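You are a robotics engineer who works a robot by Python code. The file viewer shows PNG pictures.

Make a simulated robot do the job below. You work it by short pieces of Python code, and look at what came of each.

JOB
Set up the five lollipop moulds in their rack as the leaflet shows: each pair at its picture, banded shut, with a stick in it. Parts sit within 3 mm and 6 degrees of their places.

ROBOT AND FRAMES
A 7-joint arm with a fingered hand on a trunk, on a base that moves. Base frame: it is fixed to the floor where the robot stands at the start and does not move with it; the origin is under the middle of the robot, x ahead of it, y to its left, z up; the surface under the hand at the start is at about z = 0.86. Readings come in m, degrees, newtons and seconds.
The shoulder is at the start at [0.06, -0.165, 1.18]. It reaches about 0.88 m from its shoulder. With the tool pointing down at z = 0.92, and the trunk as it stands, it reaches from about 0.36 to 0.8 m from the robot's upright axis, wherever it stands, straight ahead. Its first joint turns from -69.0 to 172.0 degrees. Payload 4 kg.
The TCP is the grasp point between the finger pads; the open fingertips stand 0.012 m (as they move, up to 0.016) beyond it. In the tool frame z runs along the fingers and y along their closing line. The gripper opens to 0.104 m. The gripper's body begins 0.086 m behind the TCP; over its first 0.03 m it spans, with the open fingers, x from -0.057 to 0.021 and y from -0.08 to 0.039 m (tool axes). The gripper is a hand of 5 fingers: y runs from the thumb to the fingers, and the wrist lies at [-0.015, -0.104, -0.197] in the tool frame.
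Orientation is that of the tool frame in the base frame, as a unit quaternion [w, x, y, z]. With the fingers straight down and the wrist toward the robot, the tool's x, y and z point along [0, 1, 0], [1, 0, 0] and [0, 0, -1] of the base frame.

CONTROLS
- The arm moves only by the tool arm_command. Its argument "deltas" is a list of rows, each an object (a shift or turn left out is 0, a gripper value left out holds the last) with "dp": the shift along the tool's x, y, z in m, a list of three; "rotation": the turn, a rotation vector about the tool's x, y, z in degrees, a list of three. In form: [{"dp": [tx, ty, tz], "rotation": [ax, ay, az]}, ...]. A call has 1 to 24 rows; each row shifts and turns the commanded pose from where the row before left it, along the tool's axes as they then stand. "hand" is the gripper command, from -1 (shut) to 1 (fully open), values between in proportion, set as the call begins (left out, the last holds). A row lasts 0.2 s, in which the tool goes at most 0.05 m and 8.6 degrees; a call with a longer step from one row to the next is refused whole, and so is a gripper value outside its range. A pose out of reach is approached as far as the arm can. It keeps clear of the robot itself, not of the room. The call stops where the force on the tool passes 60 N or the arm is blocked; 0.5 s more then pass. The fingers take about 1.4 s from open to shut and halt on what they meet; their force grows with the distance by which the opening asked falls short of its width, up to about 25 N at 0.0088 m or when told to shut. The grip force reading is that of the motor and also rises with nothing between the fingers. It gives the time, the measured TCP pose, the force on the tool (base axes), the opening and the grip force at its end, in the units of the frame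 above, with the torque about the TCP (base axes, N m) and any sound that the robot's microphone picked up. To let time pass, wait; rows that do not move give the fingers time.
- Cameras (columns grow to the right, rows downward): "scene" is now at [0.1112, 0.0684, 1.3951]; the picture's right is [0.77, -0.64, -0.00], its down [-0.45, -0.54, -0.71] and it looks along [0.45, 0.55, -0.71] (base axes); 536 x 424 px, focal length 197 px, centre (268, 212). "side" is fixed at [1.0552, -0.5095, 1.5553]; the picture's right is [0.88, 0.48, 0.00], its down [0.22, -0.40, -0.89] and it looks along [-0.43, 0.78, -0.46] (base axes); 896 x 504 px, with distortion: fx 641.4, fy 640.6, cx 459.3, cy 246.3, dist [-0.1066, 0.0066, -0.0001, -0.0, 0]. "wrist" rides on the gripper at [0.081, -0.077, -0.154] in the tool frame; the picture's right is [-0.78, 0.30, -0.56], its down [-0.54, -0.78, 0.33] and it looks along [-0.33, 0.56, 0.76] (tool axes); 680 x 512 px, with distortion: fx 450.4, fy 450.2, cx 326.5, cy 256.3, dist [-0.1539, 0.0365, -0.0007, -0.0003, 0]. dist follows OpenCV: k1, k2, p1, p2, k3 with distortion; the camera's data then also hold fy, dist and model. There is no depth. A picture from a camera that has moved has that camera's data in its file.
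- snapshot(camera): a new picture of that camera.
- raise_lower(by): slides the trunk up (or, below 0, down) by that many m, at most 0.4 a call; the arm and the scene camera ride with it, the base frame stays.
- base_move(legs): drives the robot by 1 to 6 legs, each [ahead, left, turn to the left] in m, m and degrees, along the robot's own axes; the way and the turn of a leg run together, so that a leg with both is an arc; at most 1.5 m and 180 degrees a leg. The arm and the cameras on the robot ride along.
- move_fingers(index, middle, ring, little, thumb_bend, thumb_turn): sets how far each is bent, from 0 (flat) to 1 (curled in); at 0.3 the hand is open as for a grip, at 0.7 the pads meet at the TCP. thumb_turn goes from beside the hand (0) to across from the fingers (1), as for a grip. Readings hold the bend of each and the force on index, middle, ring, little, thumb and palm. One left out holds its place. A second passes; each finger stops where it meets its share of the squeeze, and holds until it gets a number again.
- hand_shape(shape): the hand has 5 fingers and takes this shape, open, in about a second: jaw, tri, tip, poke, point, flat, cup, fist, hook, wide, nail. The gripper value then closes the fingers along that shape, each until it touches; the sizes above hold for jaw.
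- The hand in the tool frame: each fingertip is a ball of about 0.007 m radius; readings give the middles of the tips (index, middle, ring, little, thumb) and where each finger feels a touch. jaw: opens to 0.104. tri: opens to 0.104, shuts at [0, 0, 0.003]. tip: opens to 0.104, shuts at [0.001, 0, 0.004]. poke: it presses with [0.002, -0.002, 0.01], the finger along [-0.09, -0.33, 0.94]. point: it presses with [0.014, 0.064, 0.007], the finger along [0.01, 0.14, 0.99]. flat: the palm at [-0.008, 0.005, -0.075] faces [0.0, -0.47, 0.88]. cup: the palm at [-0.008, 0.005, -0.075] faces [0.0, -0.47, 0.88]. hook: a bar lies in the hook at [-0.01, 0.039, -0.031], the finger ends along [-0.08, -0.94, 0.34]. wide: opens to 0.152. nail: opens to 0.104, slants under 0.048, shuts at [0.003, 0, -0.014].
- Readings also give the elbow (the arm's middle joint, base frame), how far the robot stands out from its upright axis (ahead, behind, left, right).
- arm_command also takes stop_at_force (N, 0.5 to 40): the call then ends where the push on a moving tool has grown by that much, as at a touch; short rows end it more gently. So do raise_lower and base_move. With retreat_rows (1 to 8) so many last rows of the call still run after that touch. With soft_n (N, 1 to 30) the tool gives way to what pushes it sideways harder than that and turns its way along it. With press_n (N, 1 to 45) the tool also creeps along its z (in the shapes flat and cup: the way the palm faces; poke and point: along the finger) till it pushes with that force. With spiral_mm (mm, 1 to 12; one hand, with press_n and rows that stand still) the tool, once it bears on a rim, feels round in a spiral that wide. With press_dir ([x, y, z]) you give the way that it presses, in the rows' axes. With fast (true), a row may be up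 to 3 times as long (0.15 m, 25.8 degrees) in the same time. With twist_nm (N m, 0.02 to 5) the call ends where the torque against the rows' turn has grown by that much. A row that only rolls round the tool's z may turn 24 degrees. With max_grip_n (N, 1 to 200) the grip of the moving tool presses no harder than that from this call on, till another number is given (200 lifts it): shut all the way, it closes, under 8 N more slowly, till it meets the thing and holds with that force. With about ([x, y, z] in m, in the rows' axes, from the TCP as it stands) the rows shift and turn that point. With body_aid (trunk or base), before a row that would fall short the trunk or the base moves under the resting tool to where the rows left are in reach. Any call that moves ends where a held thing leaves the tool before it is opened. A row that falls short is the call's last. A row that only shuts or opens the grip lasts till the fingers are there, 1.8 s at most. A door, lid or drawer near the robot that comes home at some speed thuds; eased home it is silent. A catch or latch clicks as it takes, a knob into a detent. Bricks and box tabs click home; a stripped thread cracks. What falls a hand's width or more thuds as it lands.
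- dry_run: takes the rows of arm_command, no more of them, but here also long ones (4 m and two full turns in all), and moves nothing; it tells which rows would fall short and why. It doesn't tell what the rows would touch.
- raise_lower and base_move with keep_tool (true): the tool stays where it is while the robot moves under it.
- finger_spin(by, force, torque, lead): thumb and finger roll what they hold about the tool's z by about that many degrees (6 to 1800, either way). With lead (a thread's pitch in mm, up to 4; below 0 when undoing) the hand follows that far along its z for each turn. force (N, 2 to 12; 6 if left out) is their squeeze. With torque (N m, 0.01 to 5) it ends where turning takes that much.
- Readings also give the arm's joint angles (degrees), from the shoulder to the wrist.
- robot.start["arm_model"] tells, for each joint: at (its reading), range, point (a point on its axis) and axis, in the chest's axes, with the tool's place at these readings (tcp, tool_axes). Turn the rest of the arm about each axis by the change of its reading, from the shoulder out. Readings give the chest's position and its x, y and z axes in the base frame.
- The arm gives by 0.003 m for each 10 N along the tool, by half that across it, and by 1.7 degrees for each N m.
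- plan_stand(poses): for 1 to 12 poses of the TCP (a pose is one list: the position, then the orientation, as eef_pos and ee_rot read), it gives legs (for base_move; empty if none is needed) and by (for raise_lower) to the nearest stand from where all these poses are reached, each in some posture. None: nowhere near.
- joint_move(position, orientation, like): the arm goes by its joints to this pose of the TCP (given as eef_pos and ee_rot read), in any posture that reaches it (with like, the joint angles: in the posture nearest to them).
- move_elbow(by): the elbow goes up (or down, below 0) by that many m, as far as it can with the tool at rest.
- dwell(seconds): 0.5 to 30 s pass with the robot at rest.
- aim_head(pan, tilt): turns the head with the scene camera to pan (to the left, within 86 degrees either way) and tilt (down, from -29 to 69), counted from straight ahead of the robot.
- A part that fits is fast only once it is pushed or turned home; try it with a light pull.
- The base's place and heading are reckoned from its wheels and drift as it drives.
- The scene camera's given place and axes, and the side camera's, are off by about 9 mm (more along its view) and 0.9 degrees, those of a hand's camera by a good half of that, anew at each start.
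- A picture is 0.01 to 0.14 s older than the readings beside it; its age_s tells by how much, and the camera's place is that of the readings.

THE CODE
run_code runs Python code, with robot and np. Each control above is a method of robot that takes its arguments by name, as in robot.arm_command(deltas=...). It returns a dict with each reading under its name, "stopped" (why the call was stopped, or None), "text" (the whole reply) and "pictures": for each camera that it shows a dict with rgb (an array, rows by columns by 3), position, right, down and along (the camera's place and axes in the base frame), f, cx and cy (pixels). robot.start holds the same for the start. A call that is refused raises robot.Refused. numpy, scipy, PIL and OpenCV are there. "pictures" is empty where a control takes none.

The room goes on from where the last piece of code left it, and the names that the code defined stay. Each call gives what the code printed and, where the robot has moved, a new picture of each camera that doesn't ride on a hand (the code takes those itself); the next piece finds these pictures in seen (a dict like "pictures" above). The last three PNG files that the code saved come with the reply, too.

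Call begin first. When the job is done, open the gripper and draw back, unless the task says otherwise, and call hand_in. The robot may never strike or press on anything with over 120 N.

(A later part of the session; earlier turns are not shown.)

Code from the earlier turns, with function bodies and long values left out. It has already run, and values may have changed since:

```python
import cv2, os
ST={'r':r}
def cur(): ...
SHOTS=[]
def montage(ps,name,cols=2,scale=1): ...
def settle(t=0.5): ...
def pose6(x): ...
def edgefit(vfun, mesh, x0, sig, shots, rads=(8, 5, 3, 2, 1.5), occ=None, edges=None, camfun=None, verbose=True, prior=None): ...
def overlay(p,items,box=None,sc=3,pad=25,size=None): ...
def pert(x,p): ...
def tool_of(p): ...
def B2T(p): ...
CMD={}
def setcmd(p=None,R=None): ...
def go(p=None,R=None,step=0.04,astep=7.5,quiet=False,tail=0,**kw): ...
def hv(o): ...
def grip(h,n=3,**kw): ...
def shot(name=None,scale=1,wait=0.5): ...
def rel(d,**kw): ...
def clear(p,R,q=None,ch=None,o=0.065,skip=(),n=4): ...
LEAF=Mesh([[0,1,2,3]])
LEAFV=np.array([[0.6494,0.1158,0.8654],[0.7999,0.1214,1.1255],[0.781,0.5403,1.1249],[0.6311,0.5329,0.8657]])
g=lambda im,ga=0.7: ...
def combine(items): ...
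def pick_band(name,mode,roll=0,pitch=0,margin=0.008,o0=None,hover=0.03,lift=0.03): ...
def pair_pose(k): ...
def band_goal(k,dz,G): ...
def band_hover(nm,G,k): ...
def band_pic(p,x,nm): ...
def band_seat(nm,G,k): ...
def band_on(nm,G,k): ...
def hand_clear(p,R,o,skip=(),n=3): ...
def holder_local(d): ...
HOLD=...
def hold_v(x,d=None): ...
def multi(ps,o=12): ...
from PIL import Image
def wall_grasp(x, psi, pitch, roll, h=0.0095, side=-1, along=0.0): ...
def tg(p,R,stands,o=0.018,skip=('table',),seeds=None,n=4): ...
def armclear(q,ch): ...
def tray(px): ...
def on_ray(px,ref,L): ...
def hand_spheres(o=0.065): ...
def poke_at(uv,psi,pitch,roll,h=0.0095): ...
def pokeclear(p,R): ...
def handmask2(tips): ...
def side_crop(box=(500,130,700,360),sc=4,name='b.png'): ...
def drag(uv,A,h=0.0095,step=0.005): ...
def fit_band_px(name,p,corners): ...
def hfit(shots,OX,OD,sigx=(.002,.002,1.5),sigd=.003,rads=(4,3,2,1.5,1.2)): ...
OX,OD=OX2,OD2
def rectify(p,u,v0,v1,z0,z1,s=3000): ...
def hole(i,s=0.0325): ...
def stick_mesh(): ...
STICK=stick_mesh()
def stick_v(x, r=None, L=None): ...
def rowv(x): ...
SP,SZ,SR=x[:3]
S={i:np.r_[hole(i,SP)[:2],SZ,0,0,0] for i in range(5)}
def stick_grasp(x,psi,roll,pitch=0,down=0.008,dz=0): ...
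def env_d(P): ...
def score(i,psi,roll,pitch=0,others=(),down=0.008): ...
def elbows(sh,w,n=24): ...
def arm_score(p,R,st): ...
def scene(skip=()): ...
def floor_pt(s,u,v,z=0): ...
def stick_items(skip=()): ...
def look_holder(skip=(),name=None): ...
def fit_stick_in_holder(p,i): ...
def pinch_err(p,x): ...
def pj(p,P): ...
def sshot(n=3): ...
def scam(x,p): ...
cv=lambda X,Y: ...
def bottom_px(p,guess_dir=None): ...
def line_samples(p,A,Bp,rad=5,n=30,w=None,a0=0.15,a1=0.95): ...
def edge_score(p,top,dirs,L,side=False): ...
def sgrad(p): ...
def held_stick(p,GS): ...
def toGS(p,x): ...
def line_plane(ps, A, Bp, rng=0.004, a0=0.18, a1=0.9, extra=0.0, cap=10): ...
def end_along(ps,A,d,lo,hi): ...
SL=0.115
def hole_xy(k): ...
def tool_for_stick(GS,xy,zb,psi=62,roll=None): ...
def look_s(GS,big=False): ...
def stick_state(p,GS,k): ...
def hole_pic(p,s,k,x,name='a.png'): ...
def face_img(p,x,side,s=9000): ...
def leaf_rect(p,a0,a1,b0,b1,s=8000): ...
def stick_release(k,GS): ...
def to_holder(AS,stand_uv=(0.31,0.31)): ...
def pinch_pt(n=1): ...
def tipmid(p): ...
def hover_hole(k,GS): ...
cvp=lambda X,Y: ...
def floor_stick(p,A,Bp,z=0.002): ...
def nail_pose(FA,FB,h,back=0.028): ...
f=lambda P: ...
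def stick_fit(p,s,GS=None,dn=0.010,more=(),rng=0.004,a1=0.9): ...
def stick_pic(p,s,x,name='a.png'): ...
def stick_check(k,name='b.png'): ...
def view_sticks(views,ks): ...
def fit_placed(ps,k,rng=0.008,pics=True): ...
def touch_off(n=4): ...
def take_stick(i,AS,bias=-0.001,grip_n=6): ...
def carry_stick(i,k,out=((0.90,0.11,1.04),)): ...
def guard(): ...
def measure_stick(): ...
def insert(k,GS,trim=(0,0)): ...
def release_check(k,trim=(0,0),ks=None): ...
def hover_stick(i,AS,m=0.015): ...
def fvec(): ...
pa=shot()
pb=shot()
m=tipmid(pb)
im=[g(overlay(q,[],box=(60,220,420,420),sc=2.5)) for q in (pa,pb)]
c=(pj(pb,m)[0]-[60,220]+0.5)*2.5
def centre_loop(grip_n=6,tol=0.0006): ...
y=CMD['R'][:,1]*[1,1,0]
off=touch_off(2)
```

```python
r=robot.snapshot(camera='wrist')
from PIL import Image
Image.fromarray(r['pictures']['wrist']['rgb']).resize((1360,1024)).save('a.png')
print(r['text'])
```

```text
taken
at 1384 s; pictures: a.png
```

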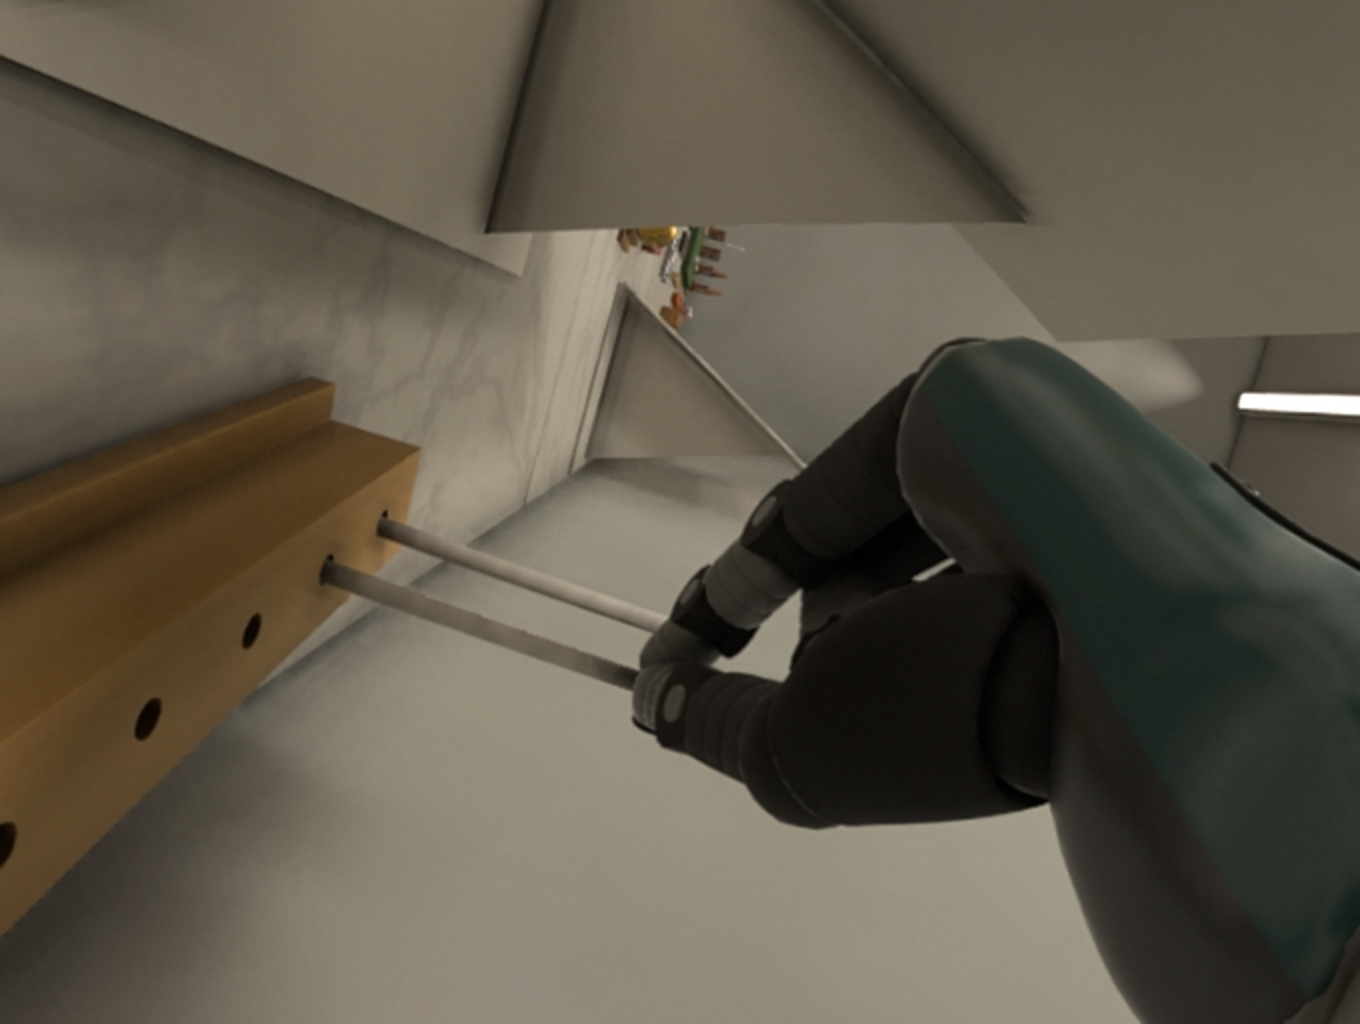

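```python
print(S, CMD, cur())
p=look_holder(skip=(3,))
Image.fromarray(g(overlay(p,[],box=(130,230,420,440),sc=4.5))).save('a.png')
print(ST['r']['text'])
```

```text
{0: array([0.9297, 0.1894, 0.983 , 0.    , 0.    , 0.    ]), 1: array([0.9238, 0.2209, 0.983 , 0.    , 0.    , 0.    ]), 2: array([0.9179, 0.2523, 0.983 , 0.    , 0.    , 0.    ]), 3: array([0.912 , 0.2838, 0.983 , 0.    , 0.    , 0.    ]), 4: array([0.9061, 0.3152, 0.983 , 0.    , 0.    , 0.    ])} {'p': array([0.9147, 0.2821, 0.9739]), 'R': array([[-0.3483, -0.7501,  0.5621],
       [-0.3034,  0.6576,  0.6896],
       [-0.8869,  0.0697, -0.4566]])} (array([0.9158, 0.2846, 0.9736]), array([[-0.3495, -0.7484,  0.5637],
       [-0.3058,  0.6598,  0.6864],
       [-0.8856,  0.0675, -0.4594]]))
shot 312
  holder n 313 inl 0.58 med 0.28 d [-1.19 -2.64 -0.44] [ 0.18 -0.04  0.19] sd [0.12 0.3  0.1 ] tool [0.9137 0.2823 0.9733]
time_s: 1384.2
eef_pos: [0.7663, 0.5771, 0.9736]
ee_rot: [0.415, -0.461, 0.719, 0.313]
ft_force: [-0.1, -0.1, 0.0]
mean force: [-0.27, -0.87, 0.61]
torque: [-0.02, 0.01, -0.01]
opening: 0.0
grasp_force: 5.0
shape: tip
bend: [0.71, 1.0, 1.0, 1.0, 0.7, 1.0]
finger forces: [0.1, 0.1, 0.0, 0.1, 0.0, 0.1]
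fingertips: [[0.0019, 0.004, 0.0043], [-0.009, -0.0023, -0.0569], [-0.0254, -0.0056, -0.0636], [-0.0377, -0.006, -0.069], [-0.0004, -0.0037, 0.003]]
joint angles: [48.2, 34.7, -59.0, 72.0, 128.8, -60.0, -156.1]
elbow: [0.579, 0.1515, 1.1196]
trunk travel left (down, up): [-0.798, 0.112]
robot x, y, heading: [0.1994, 0.3879, 18.6]
stands out: [0.611, 0.24, 0.24, 0.427]
chest position: [0.2055, 0.3877, 1.3045]
chest axes: [[0.9466, 0.3225, -0.0027], [-0.3225, 0.9466, 0.0025], [0.0034, -0.0015, 1.0]]
head pan, tilt: [-15.0, 55.1]
at 1384 s; pictures: scene, side, a.png
```

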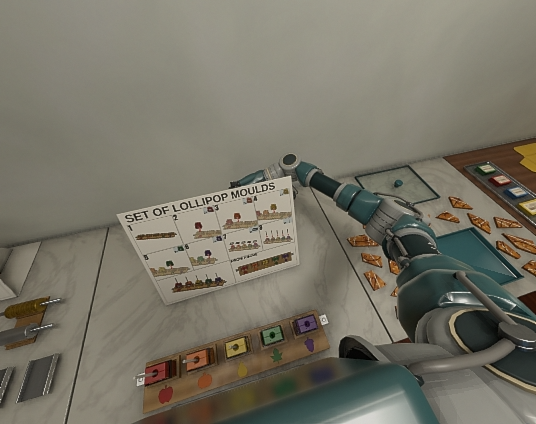

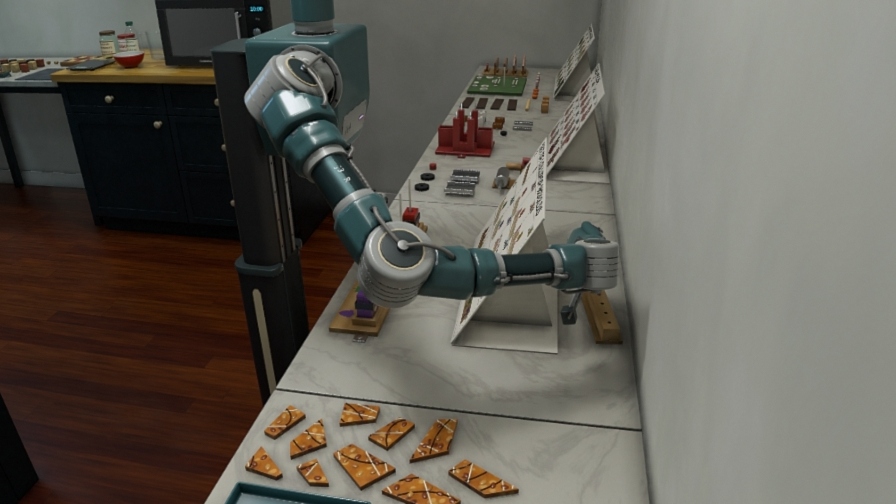

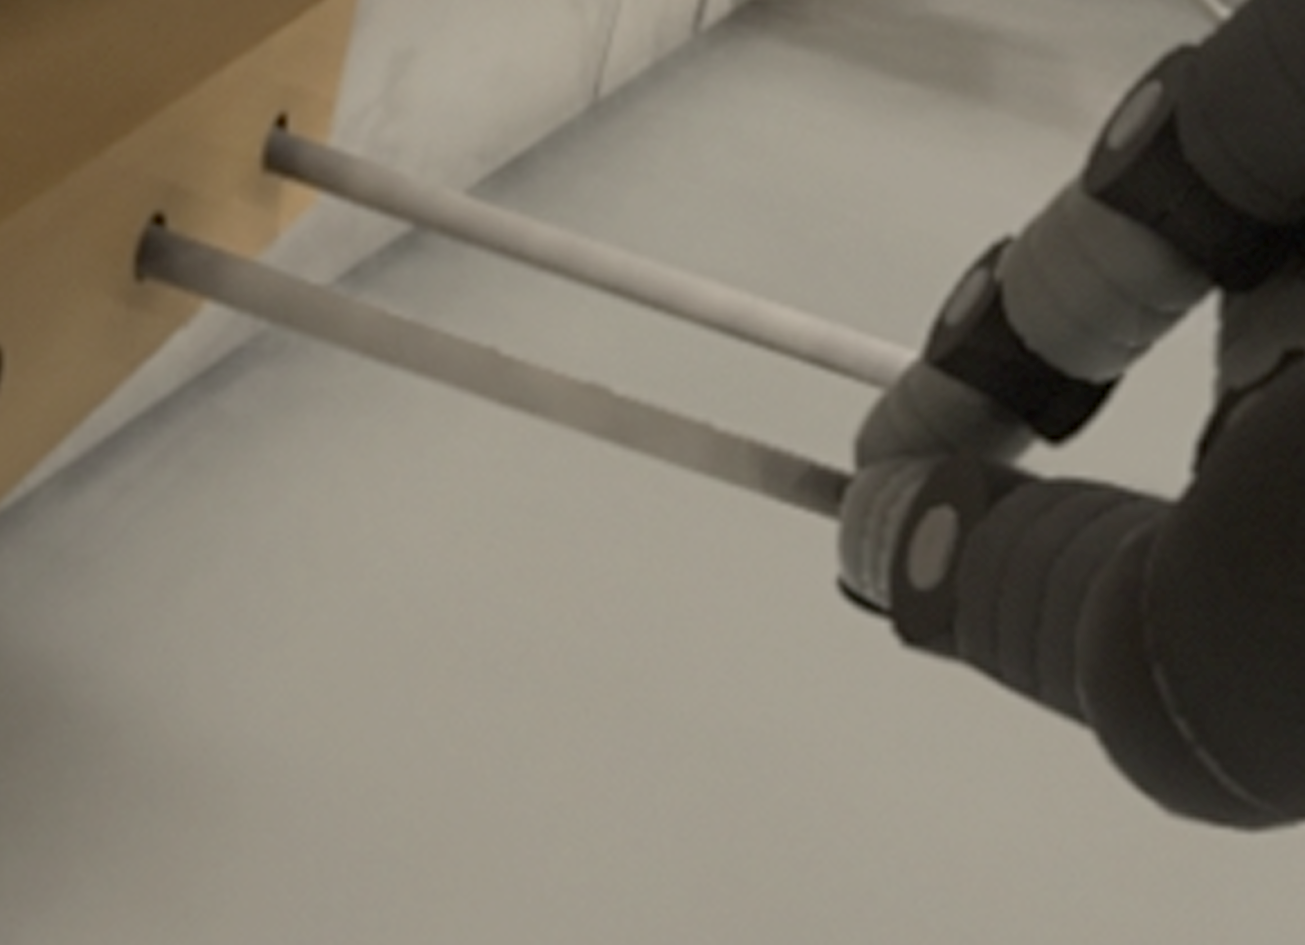

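```python
pc=p
grip(hv(0.008),n=2); grip(hv(0.02),n=2)
p=look_holder(skip=(3,))
M,V=combine([(STICK,stick_v(S[3],L=0.087)),(STICK,stick_v(S[4],L=0.087))])
montage([g(overlay(p,[],box=(130,230,420,440),sc=3)),g(overlay(p,[(M,V)],box=(130,230,420,440),sc=3))],'a.png',cols=1)
```

```text
t 1385.3 stop None p [0.9159 0.2849 0.9735] ypr [138.6  -3.9 -62.6] F [-0.2 -0.1  0. ] open 0.0067 gf 0.0 ff 0.0 0.0 J [48, 35, -59, 72, 129, -60, -156]
   tips [0.0006, 0.0107, 0.0042] [0.0005, -0.0118, 0.0035]
t 1386.3 stop None p [0.9159 0.2848 0.9735] ypr [138.6  -3.9 -62.6] F [ 0.1 -0.1 -0.3] open 0.0169 gf 0.0 ff 0.0 0.1 J [48, 35, -59, 72, 129, -60, -156]
   tips [-0.0004, 0.0163, 0.0048] [0.0001, -0.017, 0.003]
shot 313
  holder n 426 inl 0.80 med 0.21 d [-0.36 -2.82 -0.02] [ 0.21 -0.06  0.24] sd [0.09 0.23 0.08] tool [0.9145 0.2823 0.9736]
at 1387 s; pictures: scene, side, a.png
```

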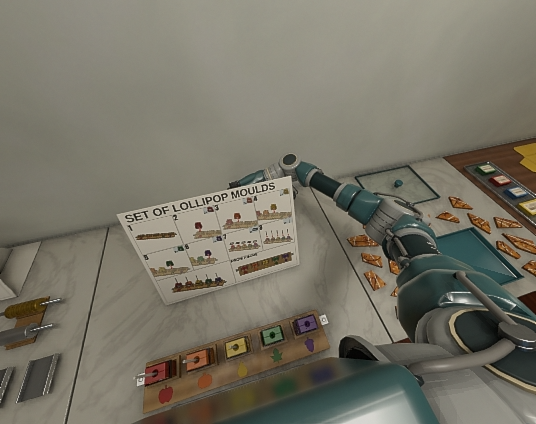

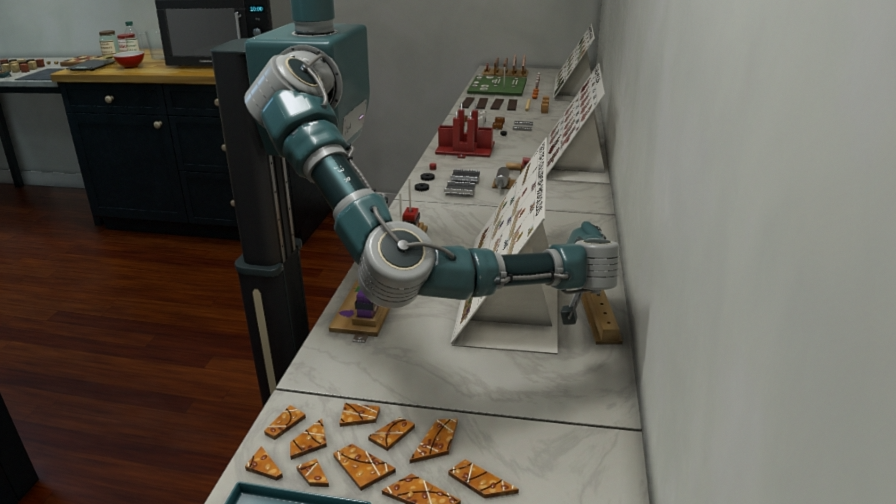

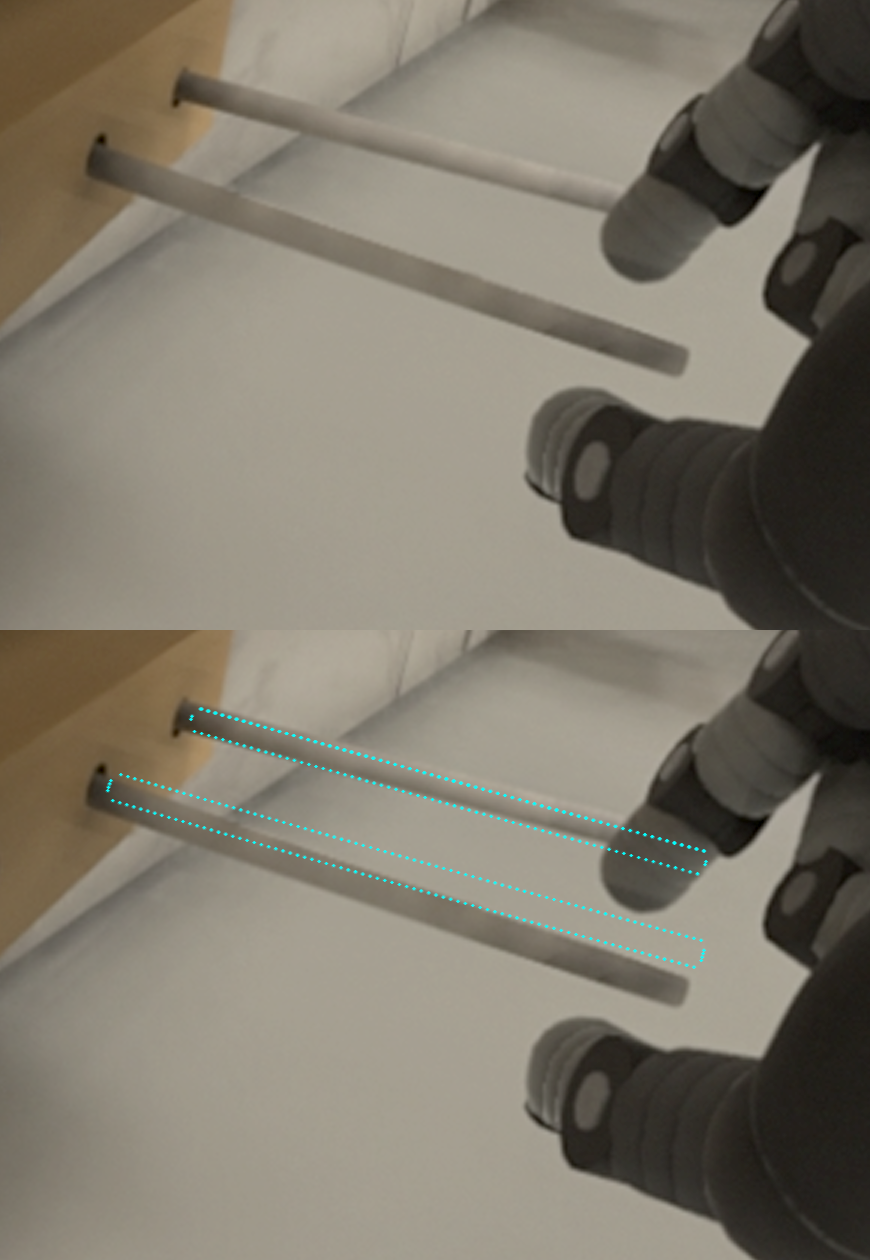

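```python
ps=[]
for j in range(6):
    ps.append(shot(wait=0.7)); print(ST['r']['time_s'],ST['r']['mean force'],ST['r'].get('touch'))
montage([g(overlay(q,[],box=(130,230,420,400),sc=2.4)) for q in ps],'a.png',cols=2)
```

```text
shot 314
1387.5 [-0.22, -0.17, -0.04] None
shot 315
1388.2 [0.18, -0.37, 0.03] None
shot 316
1388.9 [-0.19, 0.12, -0.08] None
shot 317
1389.6 [0.21, 0.17, 0.12] None
shot 318
1390.3 [-0.37, 0.09, -0.24] None
shot 319
1391.0 [-0.09, 0.24, 0.09] None
at 1391 s; pictures: scene, side, a.png
```

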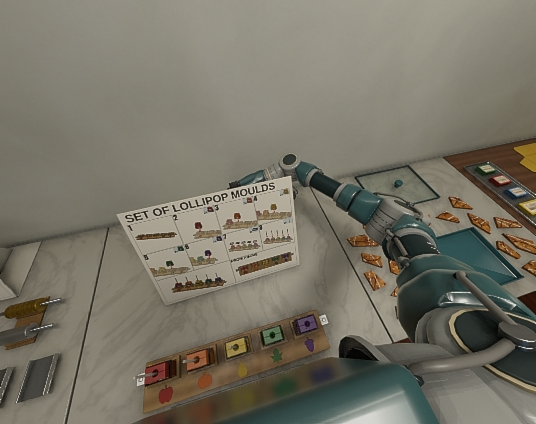

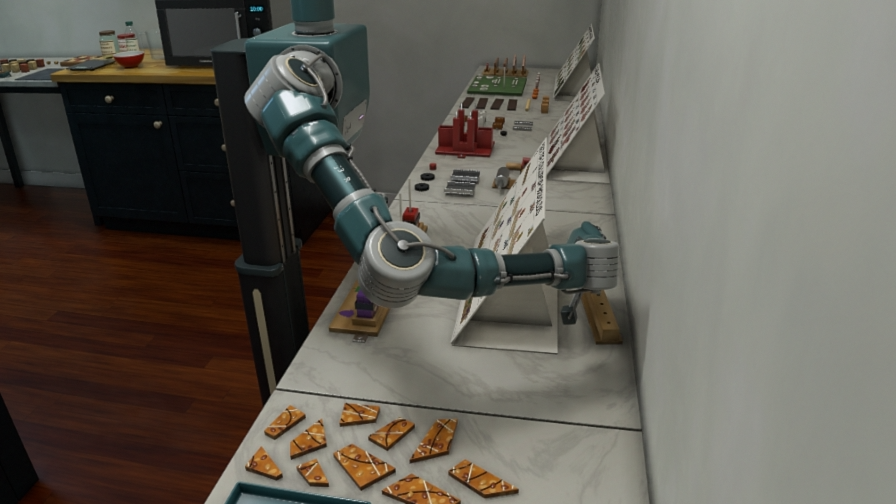

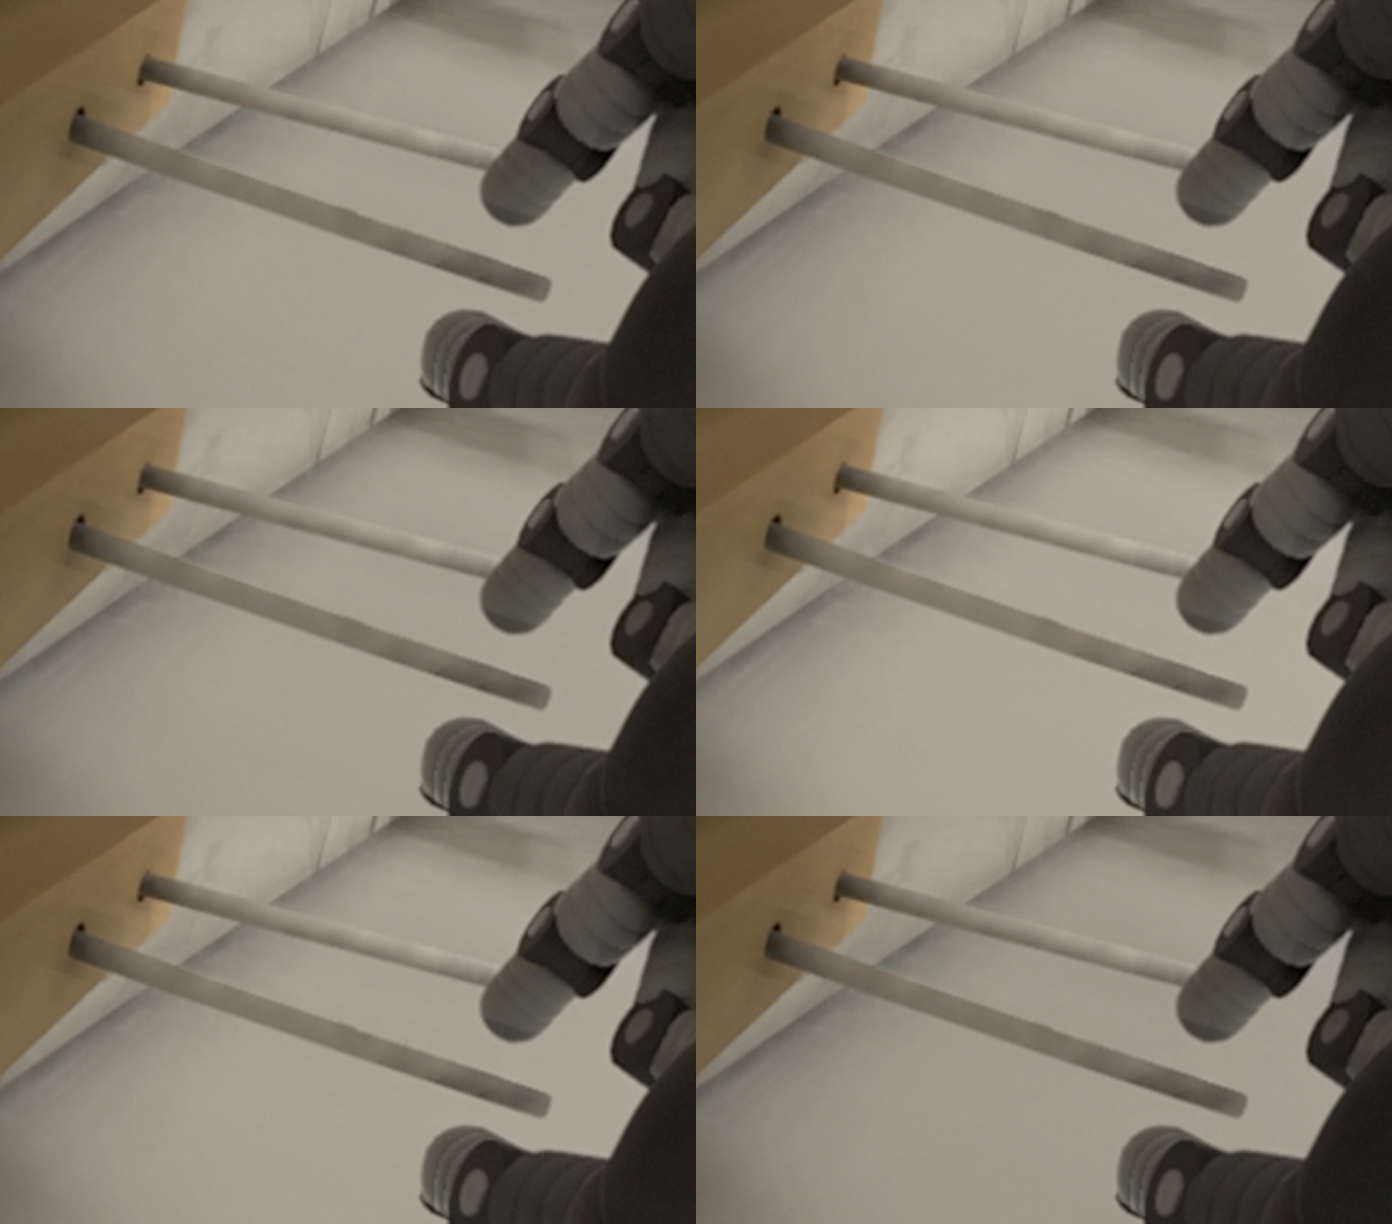

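```python
print(SR,SL)
def lean_fit(p,i,x0):
    # stick line: free lateral shift and tilt
    x,info=edgefit(lambda x:stick_v(x,L=0.08),STICK,x0,[.004,.0001,.001,0,3,3],[p],rads=(8,5,3,2,1.5),verbose=False)
    return x,info
for q in (pc,p):
    t,R=tool_of(q); m=t+R@((q['tips'][0]+q['tips'][4])/2)
    x0=S[3]+[0.005,0,0,0,0,0]
    x,info=lean_fit(q,3,x0); t6,R6=pose6(x)
    sp=t6-R6[:,2]*(t6[2]-m[2])/R6[2,2]
    vd=(sp-q['C'])*[1,1,0]; vd/=np.linalg.norm(vd); lat=np.array([vd[1],-vd[0],0])
    f=np.cross([0,0,1.],R[:,1]); f/=np.linalg.norm(f); f*=np.sign(f@R[:,2]); y=np.cross([0,0,1.],f)
    print(info['n'],info['inl'],x.round(4),'lat stick-tipmid',(sp-m)@lat*1000,'lat stick-axis',(sp-S[3][:3])@lat*1000,'f.lat',f@lat,'y.lat',y@lat,'tipmid-axis f,y',(m-S[3][:3])@f*1000,(m-S[3][:3])@y*1000, 'dz',(x[2]-m[2])*1000)
    q['xs']=x
ims=[]
for q in (pc,p):
    im=overlay(q,[(STICK,stick_v(q['xs'],L=0.08))],box=(270,270,400,400),sc=5); t,R=tool_of(q)
    for j in (0,4):
        c=pj(q,(t+R@q['tips'][j])[None])[0]; d=np.linalg.norm(t+R@q['tips'][j]-q['C'])
        cv2.circle(im,(int((c[0]-270+.5)*5),int((c[1]-270+.5)*5)),int(0.007/d*450*5),(255,0,0),1)
    ims.append(g(im))
montage(ims,'a.png',cols=2)
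```

```text
0.0019423402097509847 0.115
100 0.6862745098039216 [ 0.9188  0.2837  0.983   0.      3.3752 -0.4695] lat stick-tipmid 2.971889301029898 lat stick-axis 5.853036792951526 f.lat 0.3906230204783298 y.lat -0.920550735088722 tipmid-axis f,y 2.9436216588890662 -1.8807231827522117 dz 12.01879010189122
133 0.6811594202898551 [ 0.9185  0.2837  0.983   0.      3.0195 -0.4432] lat stick-tipmid 1.208317426373639 lat stick-axis 5.690159029274578 f.lat 0.39539756383284236 y.lat -0.9185100797024784 tipmid-axis f,y 4.116485647848719 -3.1074163139431406 dz 11.057723950001153
at 1391 s; pictures: a.png
```

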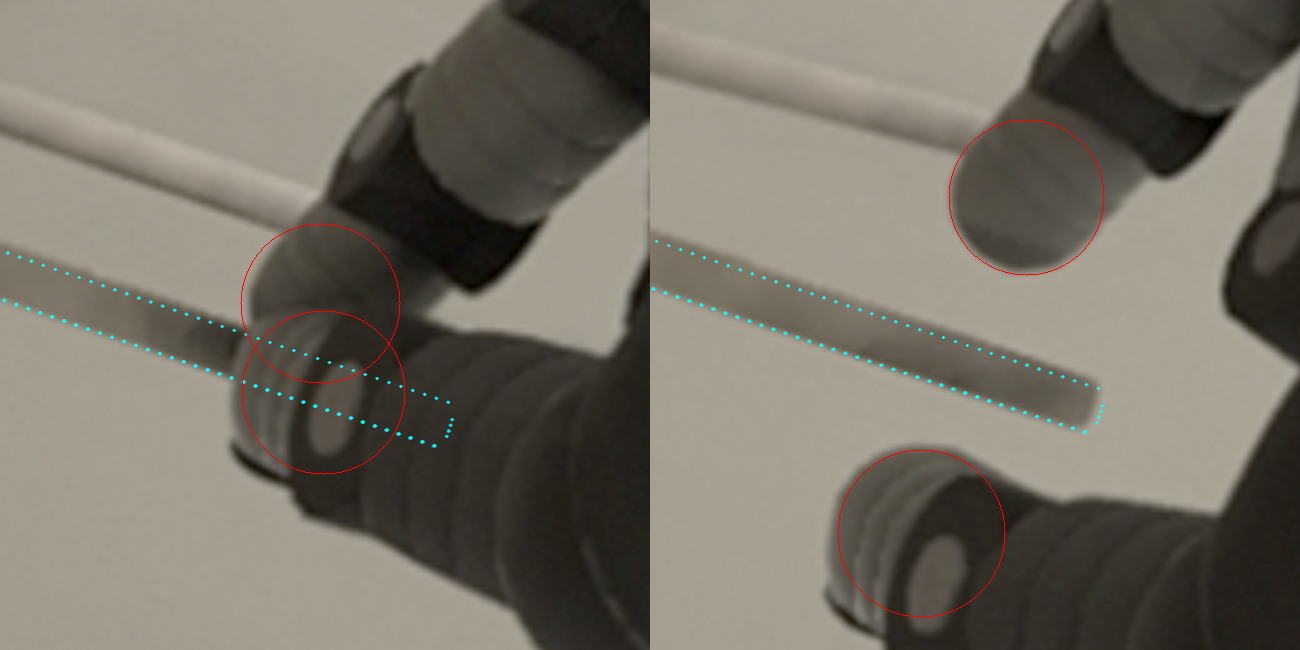

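```python
def toff(r):
    T=r.get('touch')
    if not T or T[0] is None or T[4] is None: return None
    f=fvec(); return float(((np.array(T[0])+np.array(T[4]))/2-[0.0004,0,0.0035])@(CMD['R'].T@f))
grip(hv(0.013),n=2)
setcmd()
print(clear(CMD['p']+fvec()*0.0055,CMD['R'],np.array(ST['r']['joint angles']),None,0.016,('s3','s4')))
rel(fvec()*0.0055+CMD['R'][:,1]*[1,1,0]*0.0005,step=0.001,stop_at_force=3)
pa=shot()
r=grip(-1,n=3,max_grip_n=3); print(toff(r),r.get('touch'))
pb=shot(); print(toff(ST['r']),ST['r'].get('touch'),ST['r']['finger forces'],ST['r']['opening'])
montage([g(overlay(q,[],box=(130,230,420,400),sc=3.4)) for q in (pa,pb)],'a.png',cols=1)
```

```text
t 1392.1 stop None p [0.9159 0.2848 0.9735] ypr [138.6  -3.9 -62.6] F [ 0.3 -0.1  0. ] open 0.0088 gf 0.1 ff 0.0 0.0 J [48, 35, -59, 72, 129, -60, -156]
   tips [0.0003, 0.0144, 0.0051] [0.0001, -0.0138, 0.0035]
[(0.022, 'wall', 'wrist'), (0.035, 'leaf', 'fore'), (0.068, 'holder', 'ttip'), (0.069, 'table', 'cam')]
t 1393.7 stop None p [0.9184 0.2889 0.9737] ypr [138.6  -3.9 -62.6] F [0.4 0.2 1.2] open 0.0087 gf 0.1 ff 0.0 0.1 J [49, 34, -59, 71, 128, -60, -156]
shot 320
t 1395.5 stop None p [0.9183 0.2885 0.9735] ypr [138.6  -3.9 -62.6] F [-0.2 -0.2  0.1] open 0.0002 gf 3.1 ff 0.0 0.0 J [49, 34, -59, 71, 128, -60, -156]
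   tips [0.0016, 0.0053, 0.0045] [-0.0001, -0.0057, 0.0035]
None None
shot 321
None None [0.0, 0.1, 0.0, 0.1, 0.0, 0.0] 0.0002
at 1396 s; pictures: scene, side, a.png
```

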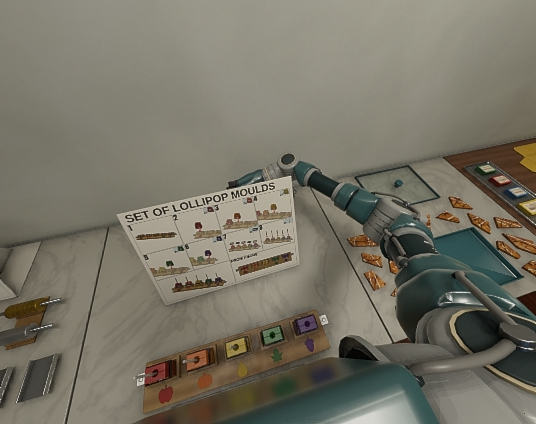

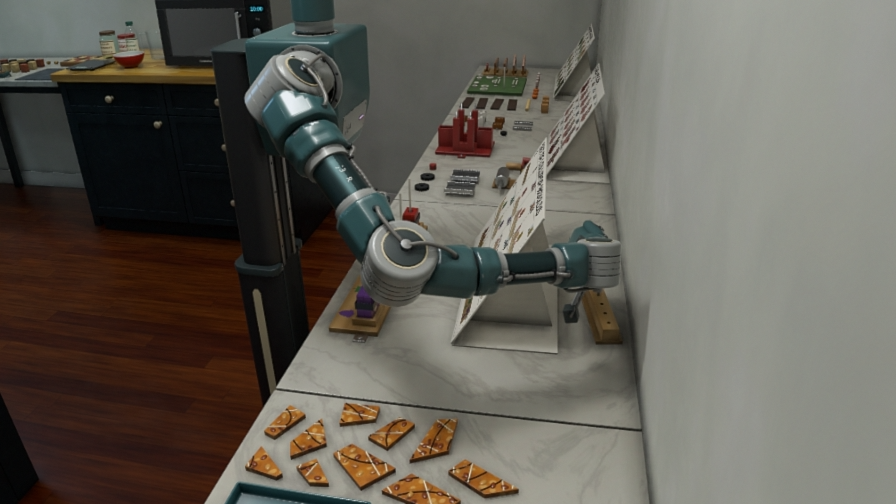

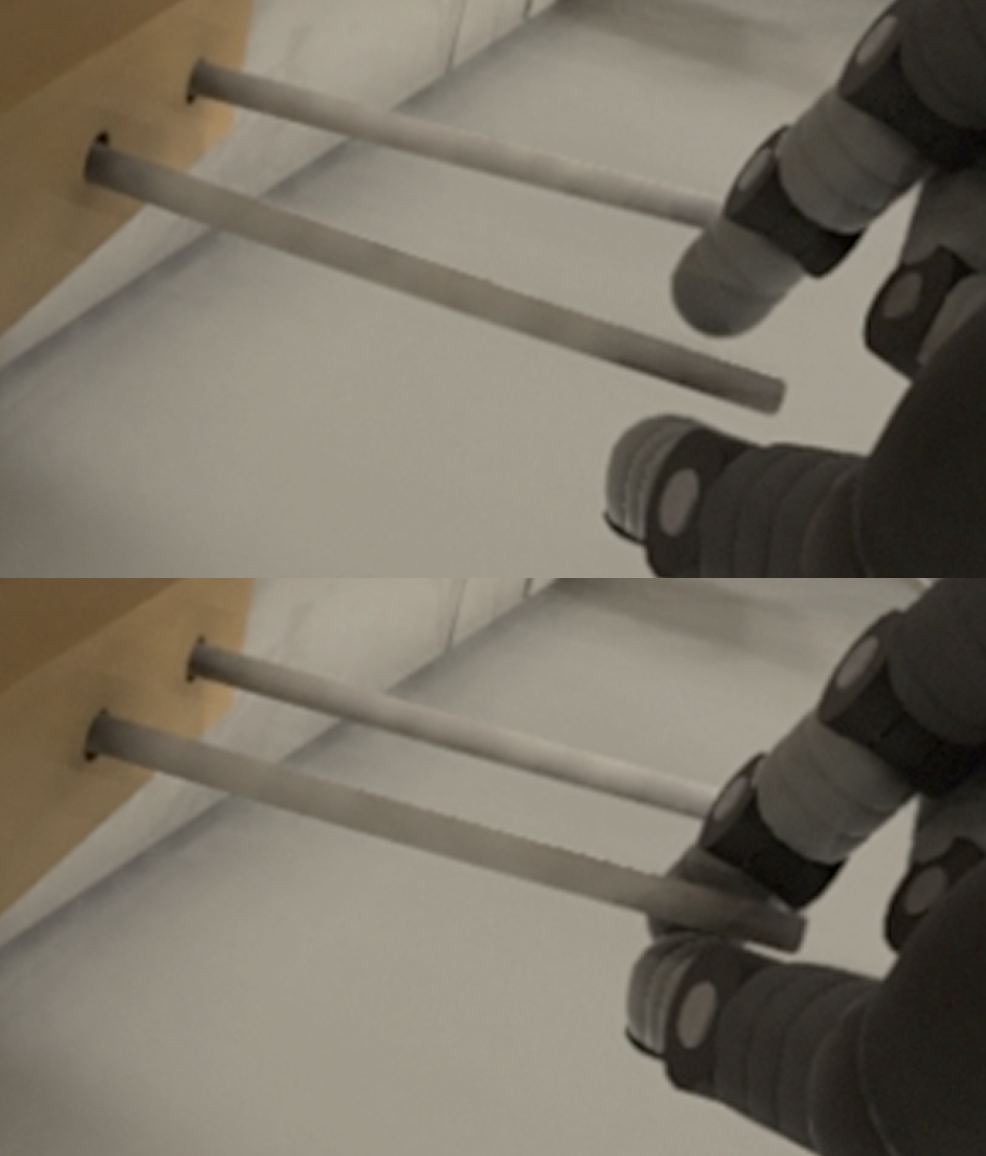

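```python
def lat_meas(q,i,x0=None):
    t,R=tool_of(q); m=t+R@((q['tips'][0]+q['tips'][4])/2)
    best=None
    for du in (-0.005,0,0.005):
        x,info=edgefit(lambda x:stick_v(x,L=0.08),STICK,S[i]+[du,0,0,0,du/0.1*57,0],[.004,.0001,.001,0,3,3],[q],rads=(6,4,3,2,1.5),verbose=False)
        if best is None or info['inl']>best[1]['inl']: best=(x,info)
    x,info=best; t6,R6=pose6(x)
    sp=t6-R6[:,2]*(t6[2]-m[2])/R6[2,2]
    vd=(sp-q['C'])*[1,1,0]; vd/=np.linalg.norm(vd); lat=np.array([vd[1],-vd[0],0])
    f=np.cross([0,0,1.],R[:,1]); f/=np.linalg.norm(f); f*=np.sign(f@R[:,2]); y=np.cross([0,0,1.],f)
    print('  n',info['n'],'inl %.2f'%info['inl'],'lean lat %.2f deg'%np.degrees(np.arcsin(R6[:,2]@lat)),'lat stick-tipmid %.2f'%((sp-m)@lat*1000),'stick-axis %.2f'%((sp-S[i][:3])@lat*1000),'| tipmid-axis f %.2f y %.2f'%((m-S[i][:3])@f*1000,(m-S[i][:3])@y*1000),'dz %.1f'%((x[2]-m[2])*1000))
    q['xs']=x; return (sp-m)@lat
grip(hv(0.017),n=2)
p=look_holder(skip=(3,4)); lat_meas(p,3)
setcmd()
go([0.9120,0.2840,0.9735],step=0.001,stop_at_force=3)
pa=look_holder(skip=(3,4)); lat_meas(pa,3); print(cur()[0])
montage([g(overlay(q,[(STICK,stick_v(q['xs'],L=0.08))],box=(130,230,420,400),sc=3.4)) for q in (p,pa)],'a.png',cols=1)
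```

```text
t 1397.2 stop None p [0.9183 0.2886 0.9736] ypr [138.6  -3.9 -62.6] F [0.3 0.1 0. ] open 0.0178 gf 0.1 ff 0.1 0.1 J [49, 34, -59, 71, 128, -60, -156]
   tips [0.0014, 0.0154, 0.0042] [0.0002, -0.0159, 0.0036]
shot 322
  holder n 353 inl 0.90 med 0.16 d [-0.39 -1.86  0.31] [ 0.22 -0.11  0.33] sd [0.13 0.4  0.08] tool [0.9175 0.2874 0.974 ]
  n 139 inl 0.67 lean lat 1.84 deg lat stick-tipmid -1.72 stick-axis 3.84 | tipmid-axis f 9.45 y -1.83 dz 11.5
t 1399.6 stop None p [0.9114 0.2861 0.9729] ypr [138.6  -3.9 -62.6] F [ 0.2  0.3 -0.4] open 0.018 gf 0.1 ff 0.0 0.0 J [48, 35, -59, 73, 128, -60, -156]
shot 323
  holder n 344 inl 0.88 med 0.18 d [ 0.06 -1.92 -0.28] [ 0.19 -0.1   0.26] sd [0.13 0.39 0.08] tool [0.9115 0.2835 0.973 ]
  n 101 inl 0.74 lean lat 1.97 deg lat stick-tipmid -1.94 stick-axis -0.96 | tipmid-axis f 2.62 y 0.10 dz 12.5
[0.9116 0.2858 0.9728]
at 1400 s; pictures: scene, side, a.png
```

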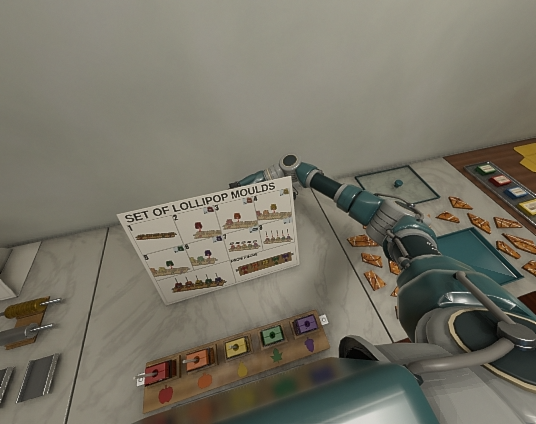

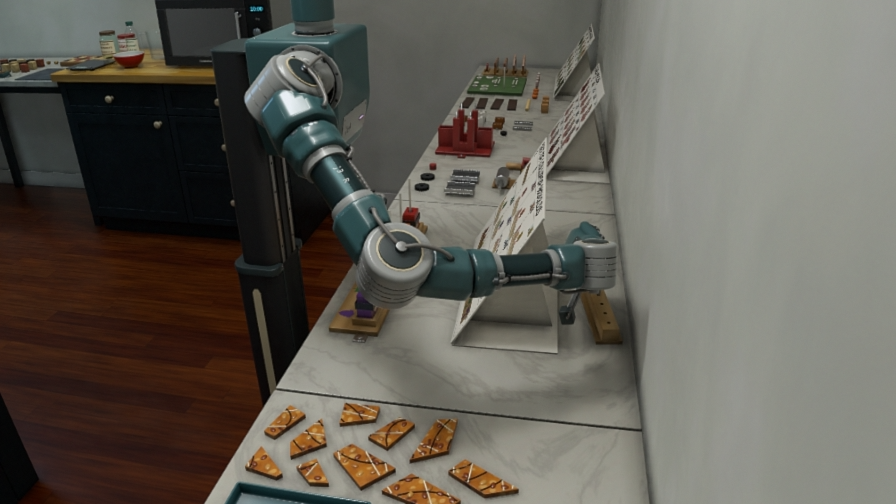

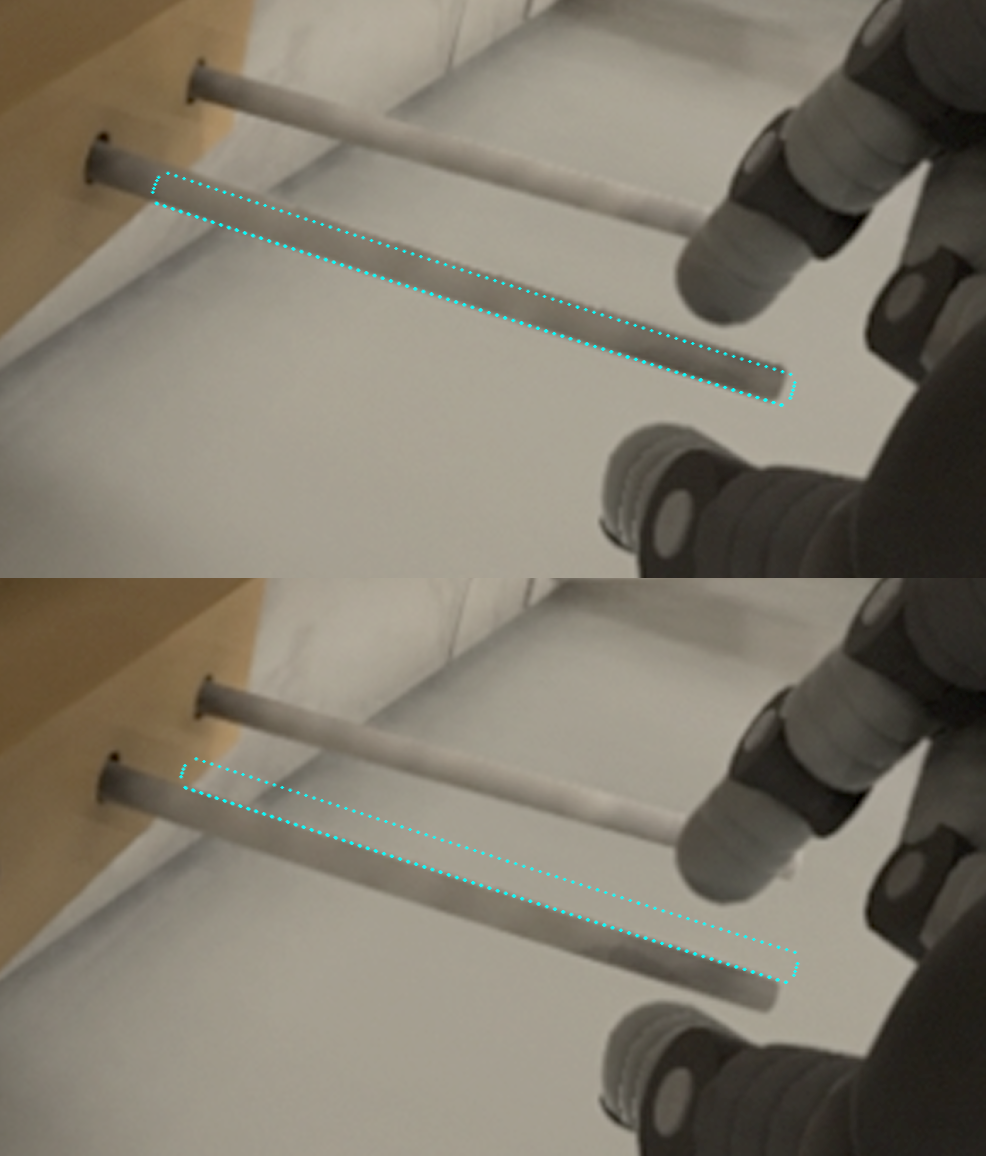

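```python
def loc_holder(q,x0=None):
    M,V=combine([(HOLD,hold_v(OX)),(LEAF,LEAFV)])
    x,info=edgefit(lambda x:V,M,np.zeros(6),[.002,.002,.0007,.08,.08,.15],[q],rads=(4,3,2,1.5,1.2),camfun=pert,verbose=False)
    qq=pert(x,q); q['C']=qq['C'];q['R']=qq['R']; q['loc']=x; return info
def rect(q,i,res=0.0001,W=0.012):
    c=S[i][:3]; vd=(c-q['C'])*[1,1,0]; D=np.linalg.norm(vd); vd/=D; lat=np.array([vd[1],-vd[0],0])
    a=np.arange(-W,W+1e-9,res); z=np.arange(0.990,0.885,-res)
    P=c[None,None,:]*[1,1,0]+a[None,:,None]*lat+z[:,None,None]*np.array([0,0,1.])
    uv=pj(q,P.reshape(-1,3)).reshape(len(z),len(a),2).astype(np.float32)
    im=cv2.remap(q['rgb'].astype(np.float32),uv[...,0],uv[...,1],cv2.INTER_CUBIC)
    return im,a,z,D,lat,vd
from scipy.ndimage import gaussian_filter, gaussian_filter1d
def stick_prof(q,i,z0=0.925,z1=0.962):
    im,a,z,D,lat,vd=rect(q,i); G=im.mean(2); best=None
    sel=(z>z0)&(z<z1)
    for sl in np.radians(np.arange(-4,4.01,0.1)):
        sh=(z[sel]-0.972)*np.tan(sl)
        pr=np.mean([np.interp(a+s,a,row) for s,row in zip(sh[::4],G[sel][::4])],0); d=gaussian_filter1d(pr,2,order=1)
        w=int(0.0039/0.0001); sc=np.array([(-d[j:j+9]).max()+d[j+w-4:j+w+13].max() if True else 0 for j in range(10,len(a)-w-20)]); j=sc.argmax()+10
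        if best is None or sc.max()>best[0]: best=(sc.max(),sl,j,d,pr)
    _,sl,j,d,pr=best; j0=j+(-d[j:j+9]).argmax(); j1=j+w-4+d[j+w-4:j+w+13].argmax()
    sub=lambda y,j:j+0.5*(y[j-1]-y[j+1])/(y[j-1]-2*y[j]+y[j+1])
    e0=np.interp(sub(d,j0),np.arange(len(a)),a); e1=np.interp(sub(d,j1),np.arange(len(a)),a); c=(e0+e1)/2
    col=np.array([np.interp(c+(zz-0.972)*np.tan(sl)+np.linspace(-0.001,0.001,9),a,row).mean() for zz,row in zip(z,G)]); dd=gaussian_filter1d(col,2,order=1); k=np.where((z>0.979)&(z<0.987))[0]; kk=k[dd[k].argmin()]
    zt=np.interp(sub(dd,kk),np.arange(len(z)),z)
    t,R=tool_of(q); m=t+R@((q['tips'][0]+q['tips'][4])/2)
    print(q['id'],'lean %.1f lat %.2f width %.2f top %.2f camz %.1f D %.1f'%(np.degrees(sl),c*1000,(e1-e0)*1000,(zt-0.983)*1000,(q['C'][2]-0.983)*1000,D*1000),'| tipmid lat %.2f view %.2f'%((m-S[i][:3])@lat*1000,(m-S[i][:3])@vd*1000),'open %.1f'%((q['tips'][0][1]-q['tips'][4][1])*1000),'read',B2T(q['tcp']).round(4))
    return im
ims=[]
for j in range(300,324):
    q=SHOTS[j]
    if 'tips' not in q or np.linalg.norm(B2T(q['tcp'])[:2]-S[3][:2])>0.02: continue
    info=loc_holder(q)
    try: ims.append(stick_prof(q,3))
    except Exception as e: print(j,e)
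Image.fromarray(g(np.clip(np.hstack(ims[:6]+ims[-4:]),0,255).astype(np.uint8))).resize((1500,654)).save('a.png')
```

```text
306 lean 0.0 lat 0.37 width 4.72 top 0.07 camz 4.3 D 192.9 | tipmid lat 0.32 view 0.57 open 30.1 read [0.9111 0.2837 1.0011]
307 lean 0.0 lat 0.06 width 4.71 top 0.09 camz -22.0 D 195.5 | tipmid lat -1.04 view -2.07 open 30.1 read [0.9095 0.2809 0.9746]
308 lean 1.4 lat 2.35 width 4.53 top 2.77 camz -21.7 D 194.7 | tipmid lat -0.74 view -1.60 open 11.0 read [0.9095 0.2809 0.9746]
309 lean 1.5 lat 2.51 width 4.55 top -1.41 camz -21.7 D 195.0 | tipmid lat -1.08 view -1.69 open 31.0 read [0.9095 0.2809 0.9745]
310 lean 1.7 lat 3.19 width 4.55 top -1.08 camz -21.7 D 188.2 | tipmid lat 3.36 view 5.12 open 31.0 read [0.9144 0.2867 0.9753]
311 lean 2.8 lat 4.61 width 4.64 top -0.63 camz -22.5 D 189.6 | tipmid lat 1.94 view 3.28 open 28.3 read [0.9134 0.2857 0.9744]
312 lean 3.2 lat 5.67 width 4.54 top 1.71 camz -22.6 D 191.2 | tipmid lat 2.96 view 1.88 open 7.7 read [0.9158 0.2846 0.9736]
313 lean 2.7 lat 4.82 width 4.60 top -0.69 camz -22.5 D 190.1 | tipmid lat 4.08 view 3.29 open 33.3 read [0.9159 0.2848 0.9735]
314 lean 2.8 lat 4.88 width 4.59 top -0.66 camz -22.4 D 190.2 | tipmid lat 4.07 view 3.24 open 33.3 read [0.9159 0.2848 0.9735]
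315 lean 2.8 lat 4.90 width 4.59 top -0.71 camz -22.5 D 190.1 | tipmid lat 4.09 view 3.31 open 33.3 read [0.9159 0.2848 0.9735]
316 lean 2.8 lat 4.89 width 4.59 top -0.67 camz -22.5 D 190.1 | tipmid lat 4.08 view 3.31 open 33.3 read [0.9159 0.2848 0.9735]
317 lean 2.8 lat 4.91 width 4.60 top -0.67 camz -22.4 D 190.2 | tipmid lat 4.11 view 3.24 open 33.3 read [0.9159 0.2848 0.9735]
318 lean 2.8 lat 4.88 width 4.59 top -0.69 camz -22.5 D 190.1 | tipmid lat 4.07 view 3.29 open 33.3 read [0.9159 0.2848 0.9735]
319 lean 2.7 lat 4.80 width 4.61 top -0.68 camz -22.5 D 190.1 | tipmid lat 4.03 view 3.36 open 33.3 read [0.9159 0.2848 0.9735]
320 lean 2.8 lat 4.93 width 4.59 top -0.68 camz -22.1 D 185.0 | tipmid lat 5.44 view 8.83 open 28.2 read [0.9183 0.2886 0.9736]
321 lean 0.0 lat 0.10 width 4.83 top 0.51 camz -22.1 D 185.3 | tipmid lat 5.72 view 7.88 open 11.0 read [0.9183 0.2886 0.9736]
322 lean 2.0 lat 3.60 width 4.56 top -1.05 camz -22.1 D 185.3 | tipmid lat 5.71 view 7.75 open 31.3 read [0.9183 0.2886 0.9736]
323 lean 1.8 lat 3.21 width 4.56 top -1.18 camz -23.1 D 190.7 | tipmid lat 0.97 view 2.43 open 31.3 read [0.9116 0.2858 0.9728]
at 1400 s; pictures: a.png
```

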